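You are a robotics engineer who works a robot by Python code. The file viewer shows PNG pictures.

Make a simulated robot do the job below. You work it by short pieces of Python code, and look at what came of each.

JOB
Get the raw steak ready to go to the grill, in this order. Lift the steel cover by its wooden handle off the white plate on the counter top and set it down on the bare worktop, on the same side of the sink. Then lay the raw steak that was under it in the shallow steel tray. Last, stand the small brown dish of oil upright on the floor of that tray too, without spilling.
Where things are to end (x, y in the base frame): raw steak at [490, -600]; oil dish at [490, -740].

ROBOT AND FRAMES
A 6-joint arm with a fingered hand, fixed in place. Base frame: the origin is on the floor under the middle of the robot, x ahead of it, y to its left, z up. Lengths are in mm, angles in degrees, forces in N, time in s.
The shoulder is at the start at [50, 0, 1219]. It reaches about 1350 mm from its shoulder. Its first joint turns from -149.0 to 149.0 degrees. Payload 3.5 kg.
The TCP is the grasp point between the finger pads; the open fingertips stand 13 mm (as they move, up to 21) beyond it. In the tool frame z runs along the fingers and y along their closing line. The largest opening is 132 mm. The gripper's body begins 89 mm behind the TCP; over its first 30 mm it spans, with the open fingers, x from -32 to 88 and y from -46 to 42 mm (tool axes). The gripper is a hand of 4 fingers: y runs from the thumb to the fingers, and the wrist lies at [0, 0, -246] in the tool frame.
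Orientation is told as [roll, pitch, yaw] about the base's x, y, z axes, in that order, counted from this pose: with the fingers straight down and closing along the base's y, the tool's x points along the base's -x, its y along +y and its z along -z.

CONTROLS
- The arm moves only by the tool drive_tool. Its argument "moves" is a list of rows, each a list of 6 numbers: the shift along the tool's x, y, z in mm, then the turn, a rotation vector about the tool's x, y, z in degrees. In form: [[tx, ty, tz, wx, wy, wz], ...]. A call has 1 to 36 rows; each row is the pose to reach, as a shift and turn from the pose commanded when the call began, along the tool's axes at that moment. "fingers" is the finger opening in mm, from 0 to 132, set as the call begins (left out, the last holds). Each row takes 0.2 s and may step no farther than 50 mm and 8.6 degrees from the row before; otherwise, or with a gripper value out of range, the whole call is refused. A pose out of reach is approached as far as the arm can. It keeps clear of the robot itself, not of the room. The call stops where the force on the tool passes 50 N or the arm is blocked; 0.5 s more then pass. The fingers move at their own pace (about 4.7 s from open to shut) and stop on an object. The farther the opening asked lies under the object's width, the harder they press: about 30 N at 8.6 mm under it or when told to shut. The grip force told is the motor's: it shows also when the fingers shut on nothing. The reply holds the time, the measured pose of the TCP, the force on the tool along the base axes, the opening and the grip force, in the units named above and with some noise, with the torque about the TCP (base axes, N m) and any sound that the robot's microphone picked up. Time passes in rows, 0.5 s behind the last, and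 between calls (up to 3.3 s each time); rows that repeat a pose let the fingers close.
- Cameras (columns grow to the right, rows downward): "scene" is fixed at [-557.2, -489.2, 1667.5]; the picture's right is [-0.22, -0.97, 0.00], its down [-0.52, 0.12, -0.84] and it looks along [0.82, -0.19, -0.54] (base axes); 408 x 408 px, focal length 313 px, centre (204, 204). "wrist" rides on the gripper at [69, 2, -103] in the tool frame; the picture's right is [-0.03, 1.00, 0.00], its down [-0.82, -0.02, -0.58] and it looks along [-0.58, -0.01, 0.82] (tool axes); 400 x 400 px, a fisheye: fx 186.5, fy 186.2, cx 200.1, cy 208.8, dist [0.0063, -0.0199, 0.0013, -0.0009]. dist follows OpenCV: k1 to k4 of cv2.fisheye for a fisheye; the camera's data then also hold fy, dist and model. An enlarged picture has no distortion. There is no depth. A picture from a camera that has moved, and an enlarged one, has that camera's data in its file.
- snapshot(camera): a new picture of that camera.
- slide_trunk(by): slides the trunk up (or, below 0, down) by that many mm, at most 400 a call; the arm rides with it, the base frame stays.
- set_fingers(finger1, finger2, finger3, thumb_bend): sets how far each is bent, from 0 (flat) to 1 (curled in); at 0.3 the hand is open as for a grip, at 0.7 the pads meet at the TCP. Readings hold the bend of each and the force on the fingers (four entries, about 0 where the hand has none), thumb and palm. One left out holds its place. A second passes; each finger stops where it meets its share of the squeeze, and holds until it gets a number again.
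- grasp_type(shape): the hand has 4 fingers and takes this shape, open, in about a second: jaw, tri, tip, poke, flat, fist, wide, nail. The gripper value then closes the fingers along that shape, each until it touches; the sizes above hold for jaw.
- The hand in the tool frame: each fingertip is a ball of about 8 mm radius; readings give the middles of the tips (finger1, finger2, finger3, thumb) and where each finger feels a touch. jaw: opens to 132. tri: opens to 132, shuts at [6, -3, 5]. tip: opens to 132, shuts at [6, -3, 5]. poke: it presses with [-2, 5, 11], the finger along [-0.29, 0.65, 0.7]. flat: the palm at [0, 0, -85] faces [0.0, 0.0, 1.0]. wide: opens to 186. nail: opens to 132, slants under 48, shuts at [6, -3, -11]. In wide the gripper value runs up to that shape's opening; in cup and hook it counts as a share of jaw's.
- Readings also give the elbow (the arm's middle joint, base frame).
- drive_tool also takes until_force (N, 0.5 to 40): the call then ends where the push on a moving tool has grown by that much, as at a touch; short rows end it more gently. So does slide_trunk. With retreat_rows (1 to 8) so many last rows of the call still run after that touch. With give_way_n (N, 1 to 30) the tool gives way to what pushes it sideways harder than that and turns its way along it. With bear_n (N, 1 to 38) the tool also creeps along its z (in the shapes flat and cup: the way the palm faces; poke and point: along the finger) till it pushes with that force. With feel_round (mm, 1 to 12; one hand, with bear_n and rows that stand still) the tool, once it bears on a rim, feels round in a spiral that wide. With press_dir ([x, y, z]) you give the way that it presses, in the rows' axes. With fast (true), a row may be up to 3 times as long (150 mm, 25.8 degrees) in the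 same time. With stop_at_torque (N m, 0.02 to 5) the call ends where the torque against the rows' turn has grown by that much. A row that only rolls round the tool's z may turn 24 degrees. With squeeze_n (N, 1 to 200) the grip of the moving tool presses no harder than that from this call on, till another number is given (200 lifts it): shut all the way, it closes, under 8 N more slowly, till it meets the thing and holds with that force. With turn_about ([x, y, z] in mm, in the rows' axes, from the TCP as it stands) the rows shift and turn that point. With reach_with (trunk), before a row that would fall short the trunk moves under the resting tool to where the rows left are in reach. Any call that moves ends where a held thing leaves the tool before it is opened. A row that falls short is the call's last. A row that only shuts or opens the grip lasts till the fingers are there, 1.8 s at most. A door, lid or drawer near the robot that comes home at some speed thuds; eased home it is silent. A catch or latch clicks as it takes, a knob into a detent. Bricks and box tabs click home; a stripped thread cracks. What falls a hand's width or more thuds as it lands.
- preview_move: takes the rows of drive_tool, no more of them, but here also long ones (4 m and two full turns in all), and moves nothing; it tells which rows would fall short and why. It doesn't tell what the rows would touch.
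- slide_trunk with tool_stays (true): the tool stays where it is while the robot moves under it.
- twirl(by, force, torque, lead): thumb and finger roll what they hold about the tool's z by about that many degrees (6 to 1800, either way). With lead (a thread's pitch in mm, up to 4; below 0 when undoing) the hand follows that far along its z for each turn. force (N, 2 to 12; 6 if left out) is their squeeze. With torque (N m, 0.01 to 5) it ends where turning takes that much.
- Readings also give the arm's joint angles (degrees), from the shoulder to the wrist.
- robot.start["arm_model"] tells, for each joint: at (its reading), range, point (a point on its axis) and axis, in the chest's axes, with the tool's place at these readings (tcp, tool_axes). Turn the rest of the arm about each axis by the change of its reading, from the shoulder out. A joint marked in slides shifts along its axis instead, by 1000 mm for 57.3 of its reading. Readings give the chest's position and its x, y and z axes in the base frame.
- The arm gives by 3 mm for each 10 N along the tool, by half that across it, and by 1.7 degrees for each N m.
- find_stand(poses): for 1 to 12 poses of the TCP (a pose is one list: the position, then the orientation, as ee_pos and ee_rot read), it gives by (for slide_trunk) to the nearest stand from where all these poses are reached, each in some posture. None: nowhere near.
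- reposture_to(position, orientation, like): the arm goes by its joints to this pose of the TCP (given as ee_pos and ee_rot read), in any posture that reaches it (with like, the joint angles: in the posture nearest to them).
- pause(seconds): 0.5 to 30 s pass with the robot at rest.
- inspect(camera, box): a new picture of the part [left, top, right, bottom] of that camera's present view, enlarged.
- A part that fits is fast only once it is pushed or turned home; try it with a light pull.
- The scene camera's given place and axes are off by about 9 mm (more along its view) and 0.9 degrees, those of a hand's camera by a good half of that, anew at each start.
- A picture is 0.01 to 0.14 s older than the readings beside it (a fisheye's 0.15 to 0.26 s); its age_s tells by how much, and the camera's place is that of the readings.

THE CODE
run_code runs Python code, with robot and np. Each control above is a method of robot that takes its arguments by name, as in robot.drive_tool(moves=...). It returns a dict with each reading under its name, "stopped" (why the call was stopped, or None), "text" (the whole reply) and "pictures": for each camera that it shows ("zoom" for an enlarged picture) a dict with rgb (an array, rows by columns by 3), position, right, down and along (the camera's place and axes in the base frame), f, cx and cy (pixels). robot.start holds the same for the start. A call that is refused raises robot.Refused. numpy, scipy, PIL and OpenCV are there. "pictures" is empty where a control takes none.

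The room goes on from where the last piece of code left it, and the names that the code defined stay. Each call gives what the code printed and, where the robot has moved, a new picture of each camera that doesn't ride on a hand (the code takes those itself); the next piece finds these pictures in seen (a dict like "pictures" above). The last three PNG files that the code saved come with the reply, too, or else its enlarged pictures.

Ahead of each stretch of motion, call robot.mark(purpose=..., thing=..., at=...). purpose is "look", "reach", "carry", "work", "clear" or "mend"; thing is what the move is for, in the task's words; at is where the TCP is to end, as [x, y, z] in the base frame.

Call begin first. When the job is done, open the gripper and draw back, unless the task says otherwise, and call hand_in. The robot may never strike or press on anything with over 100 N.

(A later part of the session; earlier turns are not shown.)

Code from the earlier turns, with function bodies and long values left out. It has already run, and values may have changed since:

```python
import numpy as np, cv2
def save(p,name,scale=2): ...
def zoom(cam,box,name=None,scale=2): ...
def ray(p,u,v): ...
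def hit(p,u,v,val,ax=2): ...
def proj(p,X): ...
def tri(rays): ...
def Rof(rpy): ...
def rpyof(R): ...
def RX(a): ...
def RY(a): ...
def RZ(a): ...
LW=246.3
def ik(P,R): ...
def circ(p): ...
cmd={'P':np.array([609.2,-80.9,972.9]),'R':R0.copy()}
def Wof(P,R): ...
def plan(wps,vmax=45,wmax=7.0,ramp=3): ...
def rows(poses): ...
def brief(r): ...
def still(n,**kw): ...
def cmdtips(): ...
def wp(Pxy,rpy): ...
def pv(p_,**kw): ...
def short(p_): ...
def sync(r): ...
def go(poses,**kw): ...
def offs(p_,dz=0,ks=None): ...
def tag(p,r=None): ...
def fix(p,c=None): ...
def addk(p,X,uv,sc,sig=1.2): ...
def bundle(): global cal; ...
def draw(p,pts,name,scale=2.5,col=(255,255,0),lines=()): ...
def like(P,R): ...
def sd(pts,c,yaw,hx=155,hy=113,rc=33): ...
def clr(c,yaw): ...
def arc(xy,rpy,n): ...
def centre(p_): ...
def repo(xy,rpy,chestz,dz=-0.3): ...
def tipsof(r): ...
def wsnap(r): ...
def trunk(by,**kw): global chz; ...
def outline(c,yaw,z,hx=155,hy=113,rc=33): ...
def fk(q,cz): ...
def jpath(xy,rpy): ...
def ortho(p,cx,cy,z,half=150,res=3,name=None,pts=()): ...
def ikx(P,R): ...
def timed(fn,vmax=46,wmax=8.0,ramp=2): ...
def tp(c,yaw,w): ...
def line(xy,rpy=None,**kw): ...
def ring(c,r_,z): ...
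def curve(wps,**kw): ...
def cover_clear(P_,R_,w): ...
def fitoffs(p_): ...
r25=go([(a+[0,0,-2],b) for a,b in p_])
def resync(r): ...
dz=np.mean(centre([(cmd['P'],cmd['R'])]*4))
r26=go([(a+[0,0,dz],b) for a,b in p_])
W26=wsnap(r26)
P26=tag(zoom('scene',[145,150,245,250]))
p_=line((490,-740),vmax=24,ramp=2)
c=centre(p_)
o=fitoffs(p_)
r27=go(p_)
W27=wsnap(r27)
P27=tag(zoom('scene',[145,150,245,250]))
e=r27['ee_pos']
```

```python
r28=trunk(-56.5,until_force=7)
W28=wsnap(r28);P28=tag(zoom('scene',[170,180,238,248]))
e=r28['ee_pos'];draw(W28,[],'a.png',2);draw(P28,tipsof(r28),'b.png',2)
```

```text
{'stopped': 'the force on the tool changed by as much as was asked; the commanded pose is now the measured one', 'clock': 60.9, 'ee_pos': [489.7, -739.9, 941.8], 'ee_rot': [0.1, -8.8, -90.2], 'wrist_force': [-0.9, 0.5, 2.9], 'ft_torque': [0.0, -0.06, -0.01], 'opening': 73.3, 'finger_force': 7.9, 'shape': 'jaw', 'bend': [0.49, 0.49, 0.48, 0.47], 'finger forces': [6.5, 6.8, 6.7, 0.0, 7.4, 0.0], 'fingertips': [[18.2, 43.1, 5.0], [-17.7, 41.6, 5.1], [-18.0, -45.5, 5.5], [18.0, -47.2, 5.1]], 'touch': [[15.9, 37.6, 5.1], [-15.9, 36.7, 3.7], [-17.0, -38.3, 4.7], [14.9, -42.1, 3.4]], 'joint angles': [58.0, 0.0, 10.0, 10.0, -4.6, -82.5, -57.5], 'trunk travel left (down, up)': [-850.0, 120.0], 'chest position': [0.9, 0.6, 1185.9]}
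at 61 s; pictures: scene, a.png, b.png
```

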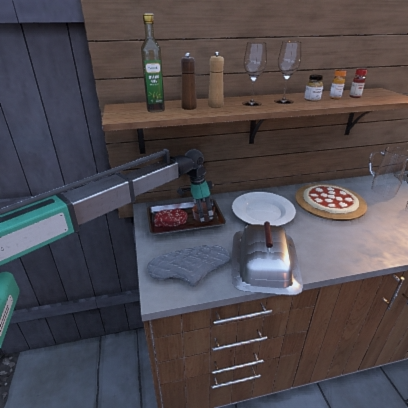

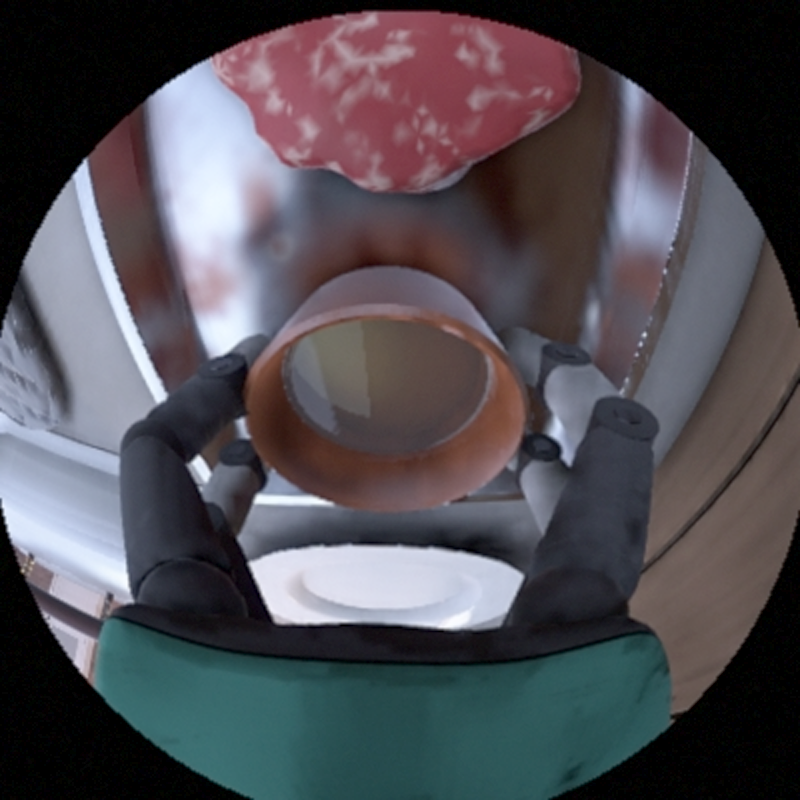

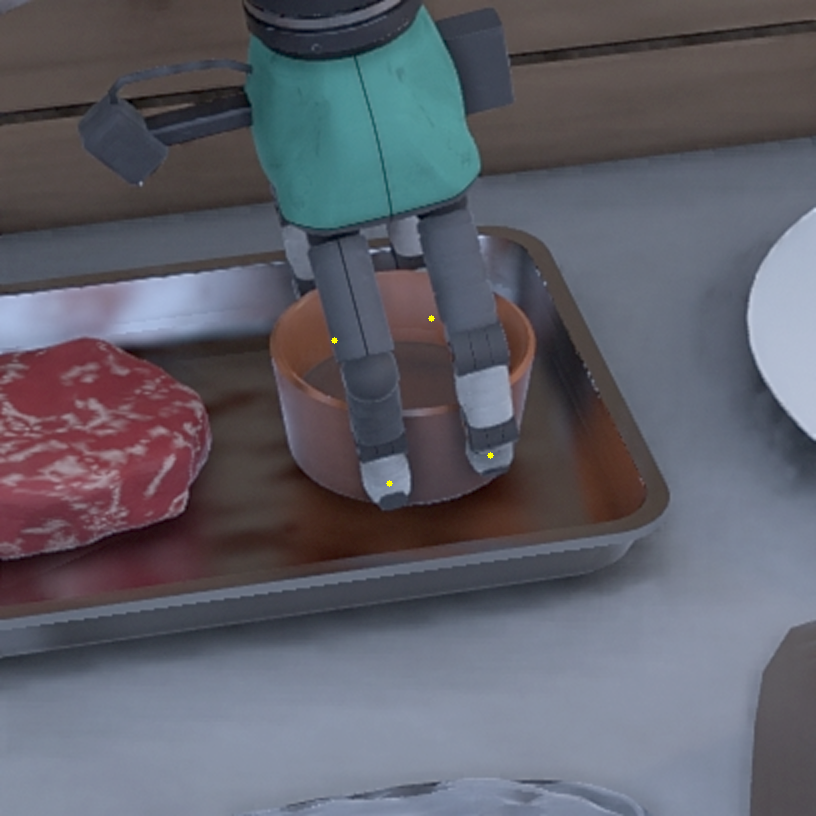

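```python
sync(r28)
robot.mark(purpose='clear',thing='small brown dish of oil',at=[370,-560,1035])
r29=still(1,fingers=108)
assert r29['opening']>102 and max(r29['finger forces'])<1
r30=trunk(64)
assert r30['stopped'] is None
jpath((370,-560),(0,-28,-80))
```

```text
{'stopped': None, 'clock': 62.9, 'ee_pos': [489.6, -739.9, 941.6], 'ee_rot': [0.0, -8.8, -90.2], 'wrist_force': [-0.4, 0.5, -0.2], 'mean force': [0.16, -0.01, 0.84], 'ft_torque': [-0.03, 0.0, 0.03], 'opening': 106.0, 'finger_force': 0.0, 'shape': 'jaw', 'bend': [0.38, 0.37, 0.38, 0.38], 'finger forces': [0.0, 0.0, 0.0, 0.1, 0.0, 0.0], 'fingertips': [[18.7, 62.3, 4.6], [-18.7, 61.6, 5.8], [-18.2, -60.5, 5.7], [18.8, -62.1, 5.0]], 'joint angles': [58.0, 0.0, 10.0, 10.0, -4.7, -82.6, -57.5], "joints allow a turn about the tool's z of": [230.0, -110.0], 'trunk travel left (down, up)': [-850.0, 120.0], 'chest position': [1.0, 0.4, 1186.0]}
{'stopped': None, 'clock': 64.1, 'ee_pos': [488.3, -740.5, 1006.0], 'ee_rot': [0.0, -8.8, -90.2], 'wrist_force': [0.9, 0.3, 0.3], 'ft_torque': [0.0, 0.01, -0.02], 'opening': 106.0, 'finger_force': 0.2, 'shape': 'jaw', 'bend': [0.37, 0.37, 0.38, 0.38], 'finger forces': [0.1, 0.1, 0.0, 0.1, 0.0, 0.0], 'fingertips': [[18.7, 62.3, 4.6], [-18.7, 61.6, 5.8], [-18.2, -60.5, 5.7], [18.8, -62.1, 5.0]], 'joint angles': [58.0, 0.0, 10.0, 10.0, -4.7, -82.6, -57.5], 'trunk travel left (down, up)': [-914.0, 56.0], 'chest position': [0.1, -0.4, 1249.4]}
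[ 58.    0.   10.   10.   -4.6 -82.5 -57.5] [ 56.1   0.    1.7   1.7 -12.2 -64.6 -63.3]
[ 489.2 -739.8 1006. ] [  0.1  -8.8 -90.2] 0.0
[ 469.8 -710.  1008.5] [  0.4 -12.  -88.7] 3.2
[ 450.3 -680.2 1011.7] [  0.6 -15.2 -87.2] 6.4
[ 430.5 -650.4 1015.7] [  0.7 -18.4 -85.5] 9.6
[ 410.5 -620.6 1020.4] [  0.6 -21.6 -83.8] 12.8
[ 390.3 -590.6 1025.8] [  0.4 -24.8 -82. ] 16.0
[ 370.  -560.5 1031.9] [ -0. -28. -80.] 19.2
at 64 s; pictures: scene
```

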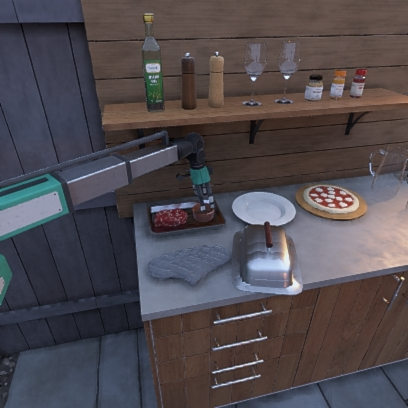

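```python
r31=repo((370,-560),(0,-28,-80),1249.5)
W31=wsnap(r31);P31=tag(zoom('scene',[140,170,240,270]));Q31=tag(zoom('scene',[135,150,375,330]))
draw(P31,[],'a.png',2,lines=[ring((490,-740),46,956.5)]);save(Q31,'b.png',2.5);save(W31,'c.png',2)
```

```text
aim [ 370.  -560.  1031.7]
{'stopped': None, 'clock': 66.0, 'ee_pos': [368.8, -560.3, 1031.1], 'ee_rot': [0.0, -28.1, -80.1], 'wrist_force': [-1.4, 0.4, 0.7], 'ft_torque': [0.01, -0.01, -0.02], 'opening': 106.0, 'finger_force': 0.1, 'shape': 'jaw', 'bend': [0.37, 0.37, 0.38, 0.38], 'finger forces': [0.0, 0.1, 0.0, 0.0, 0.0, 0.0], 'fingertips': [[18.7, 62.3, 4.6], [-18.7, 61.6, 5.8], [-18.2, -60.5, 5.7], [18.8, -62.1, 5.0]], 'joint angles': [56.0, 0.0, 1.7, 1.7, -12.3, -64.7, -63.1], 'trunk travel left (down, up)': [-914.0, 56.0], 'chest position': [0.0, -0.3, 1249.3]}
at 66 s; pictures: scene, a.png, b.png, c.png
```

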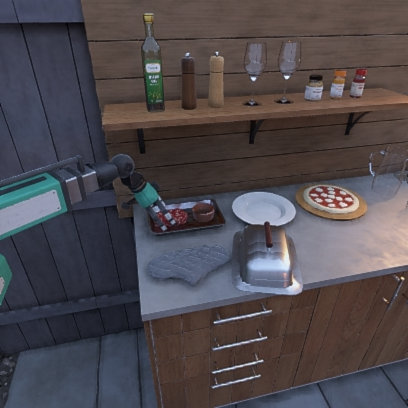

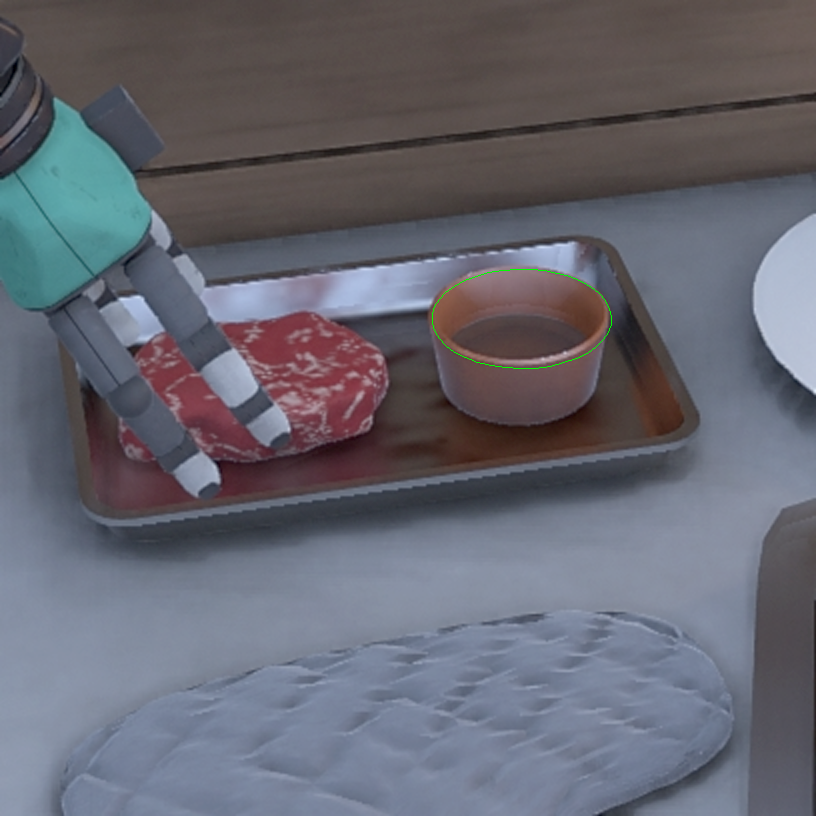

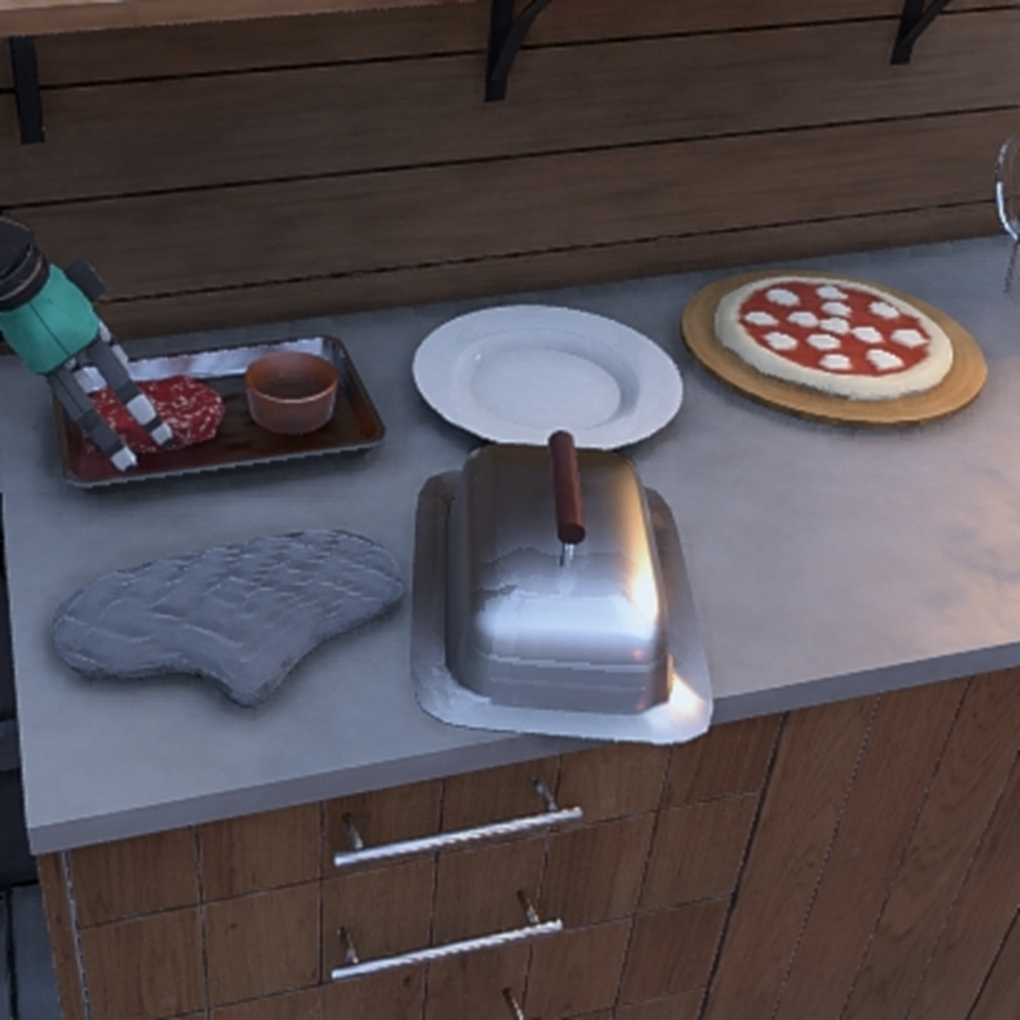

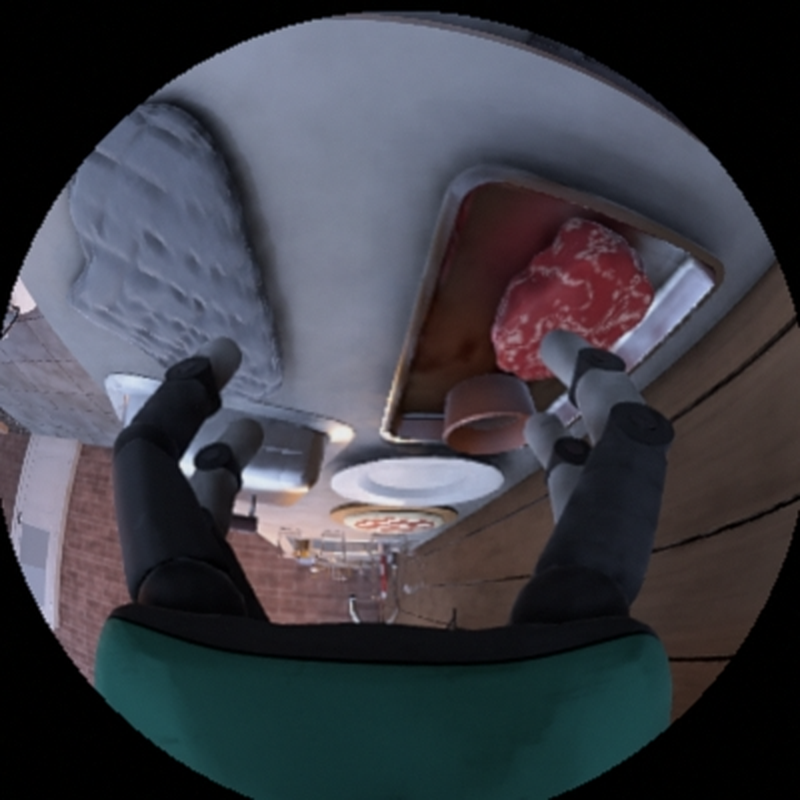

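Request:
hand_in()

```text
Handed in.
```

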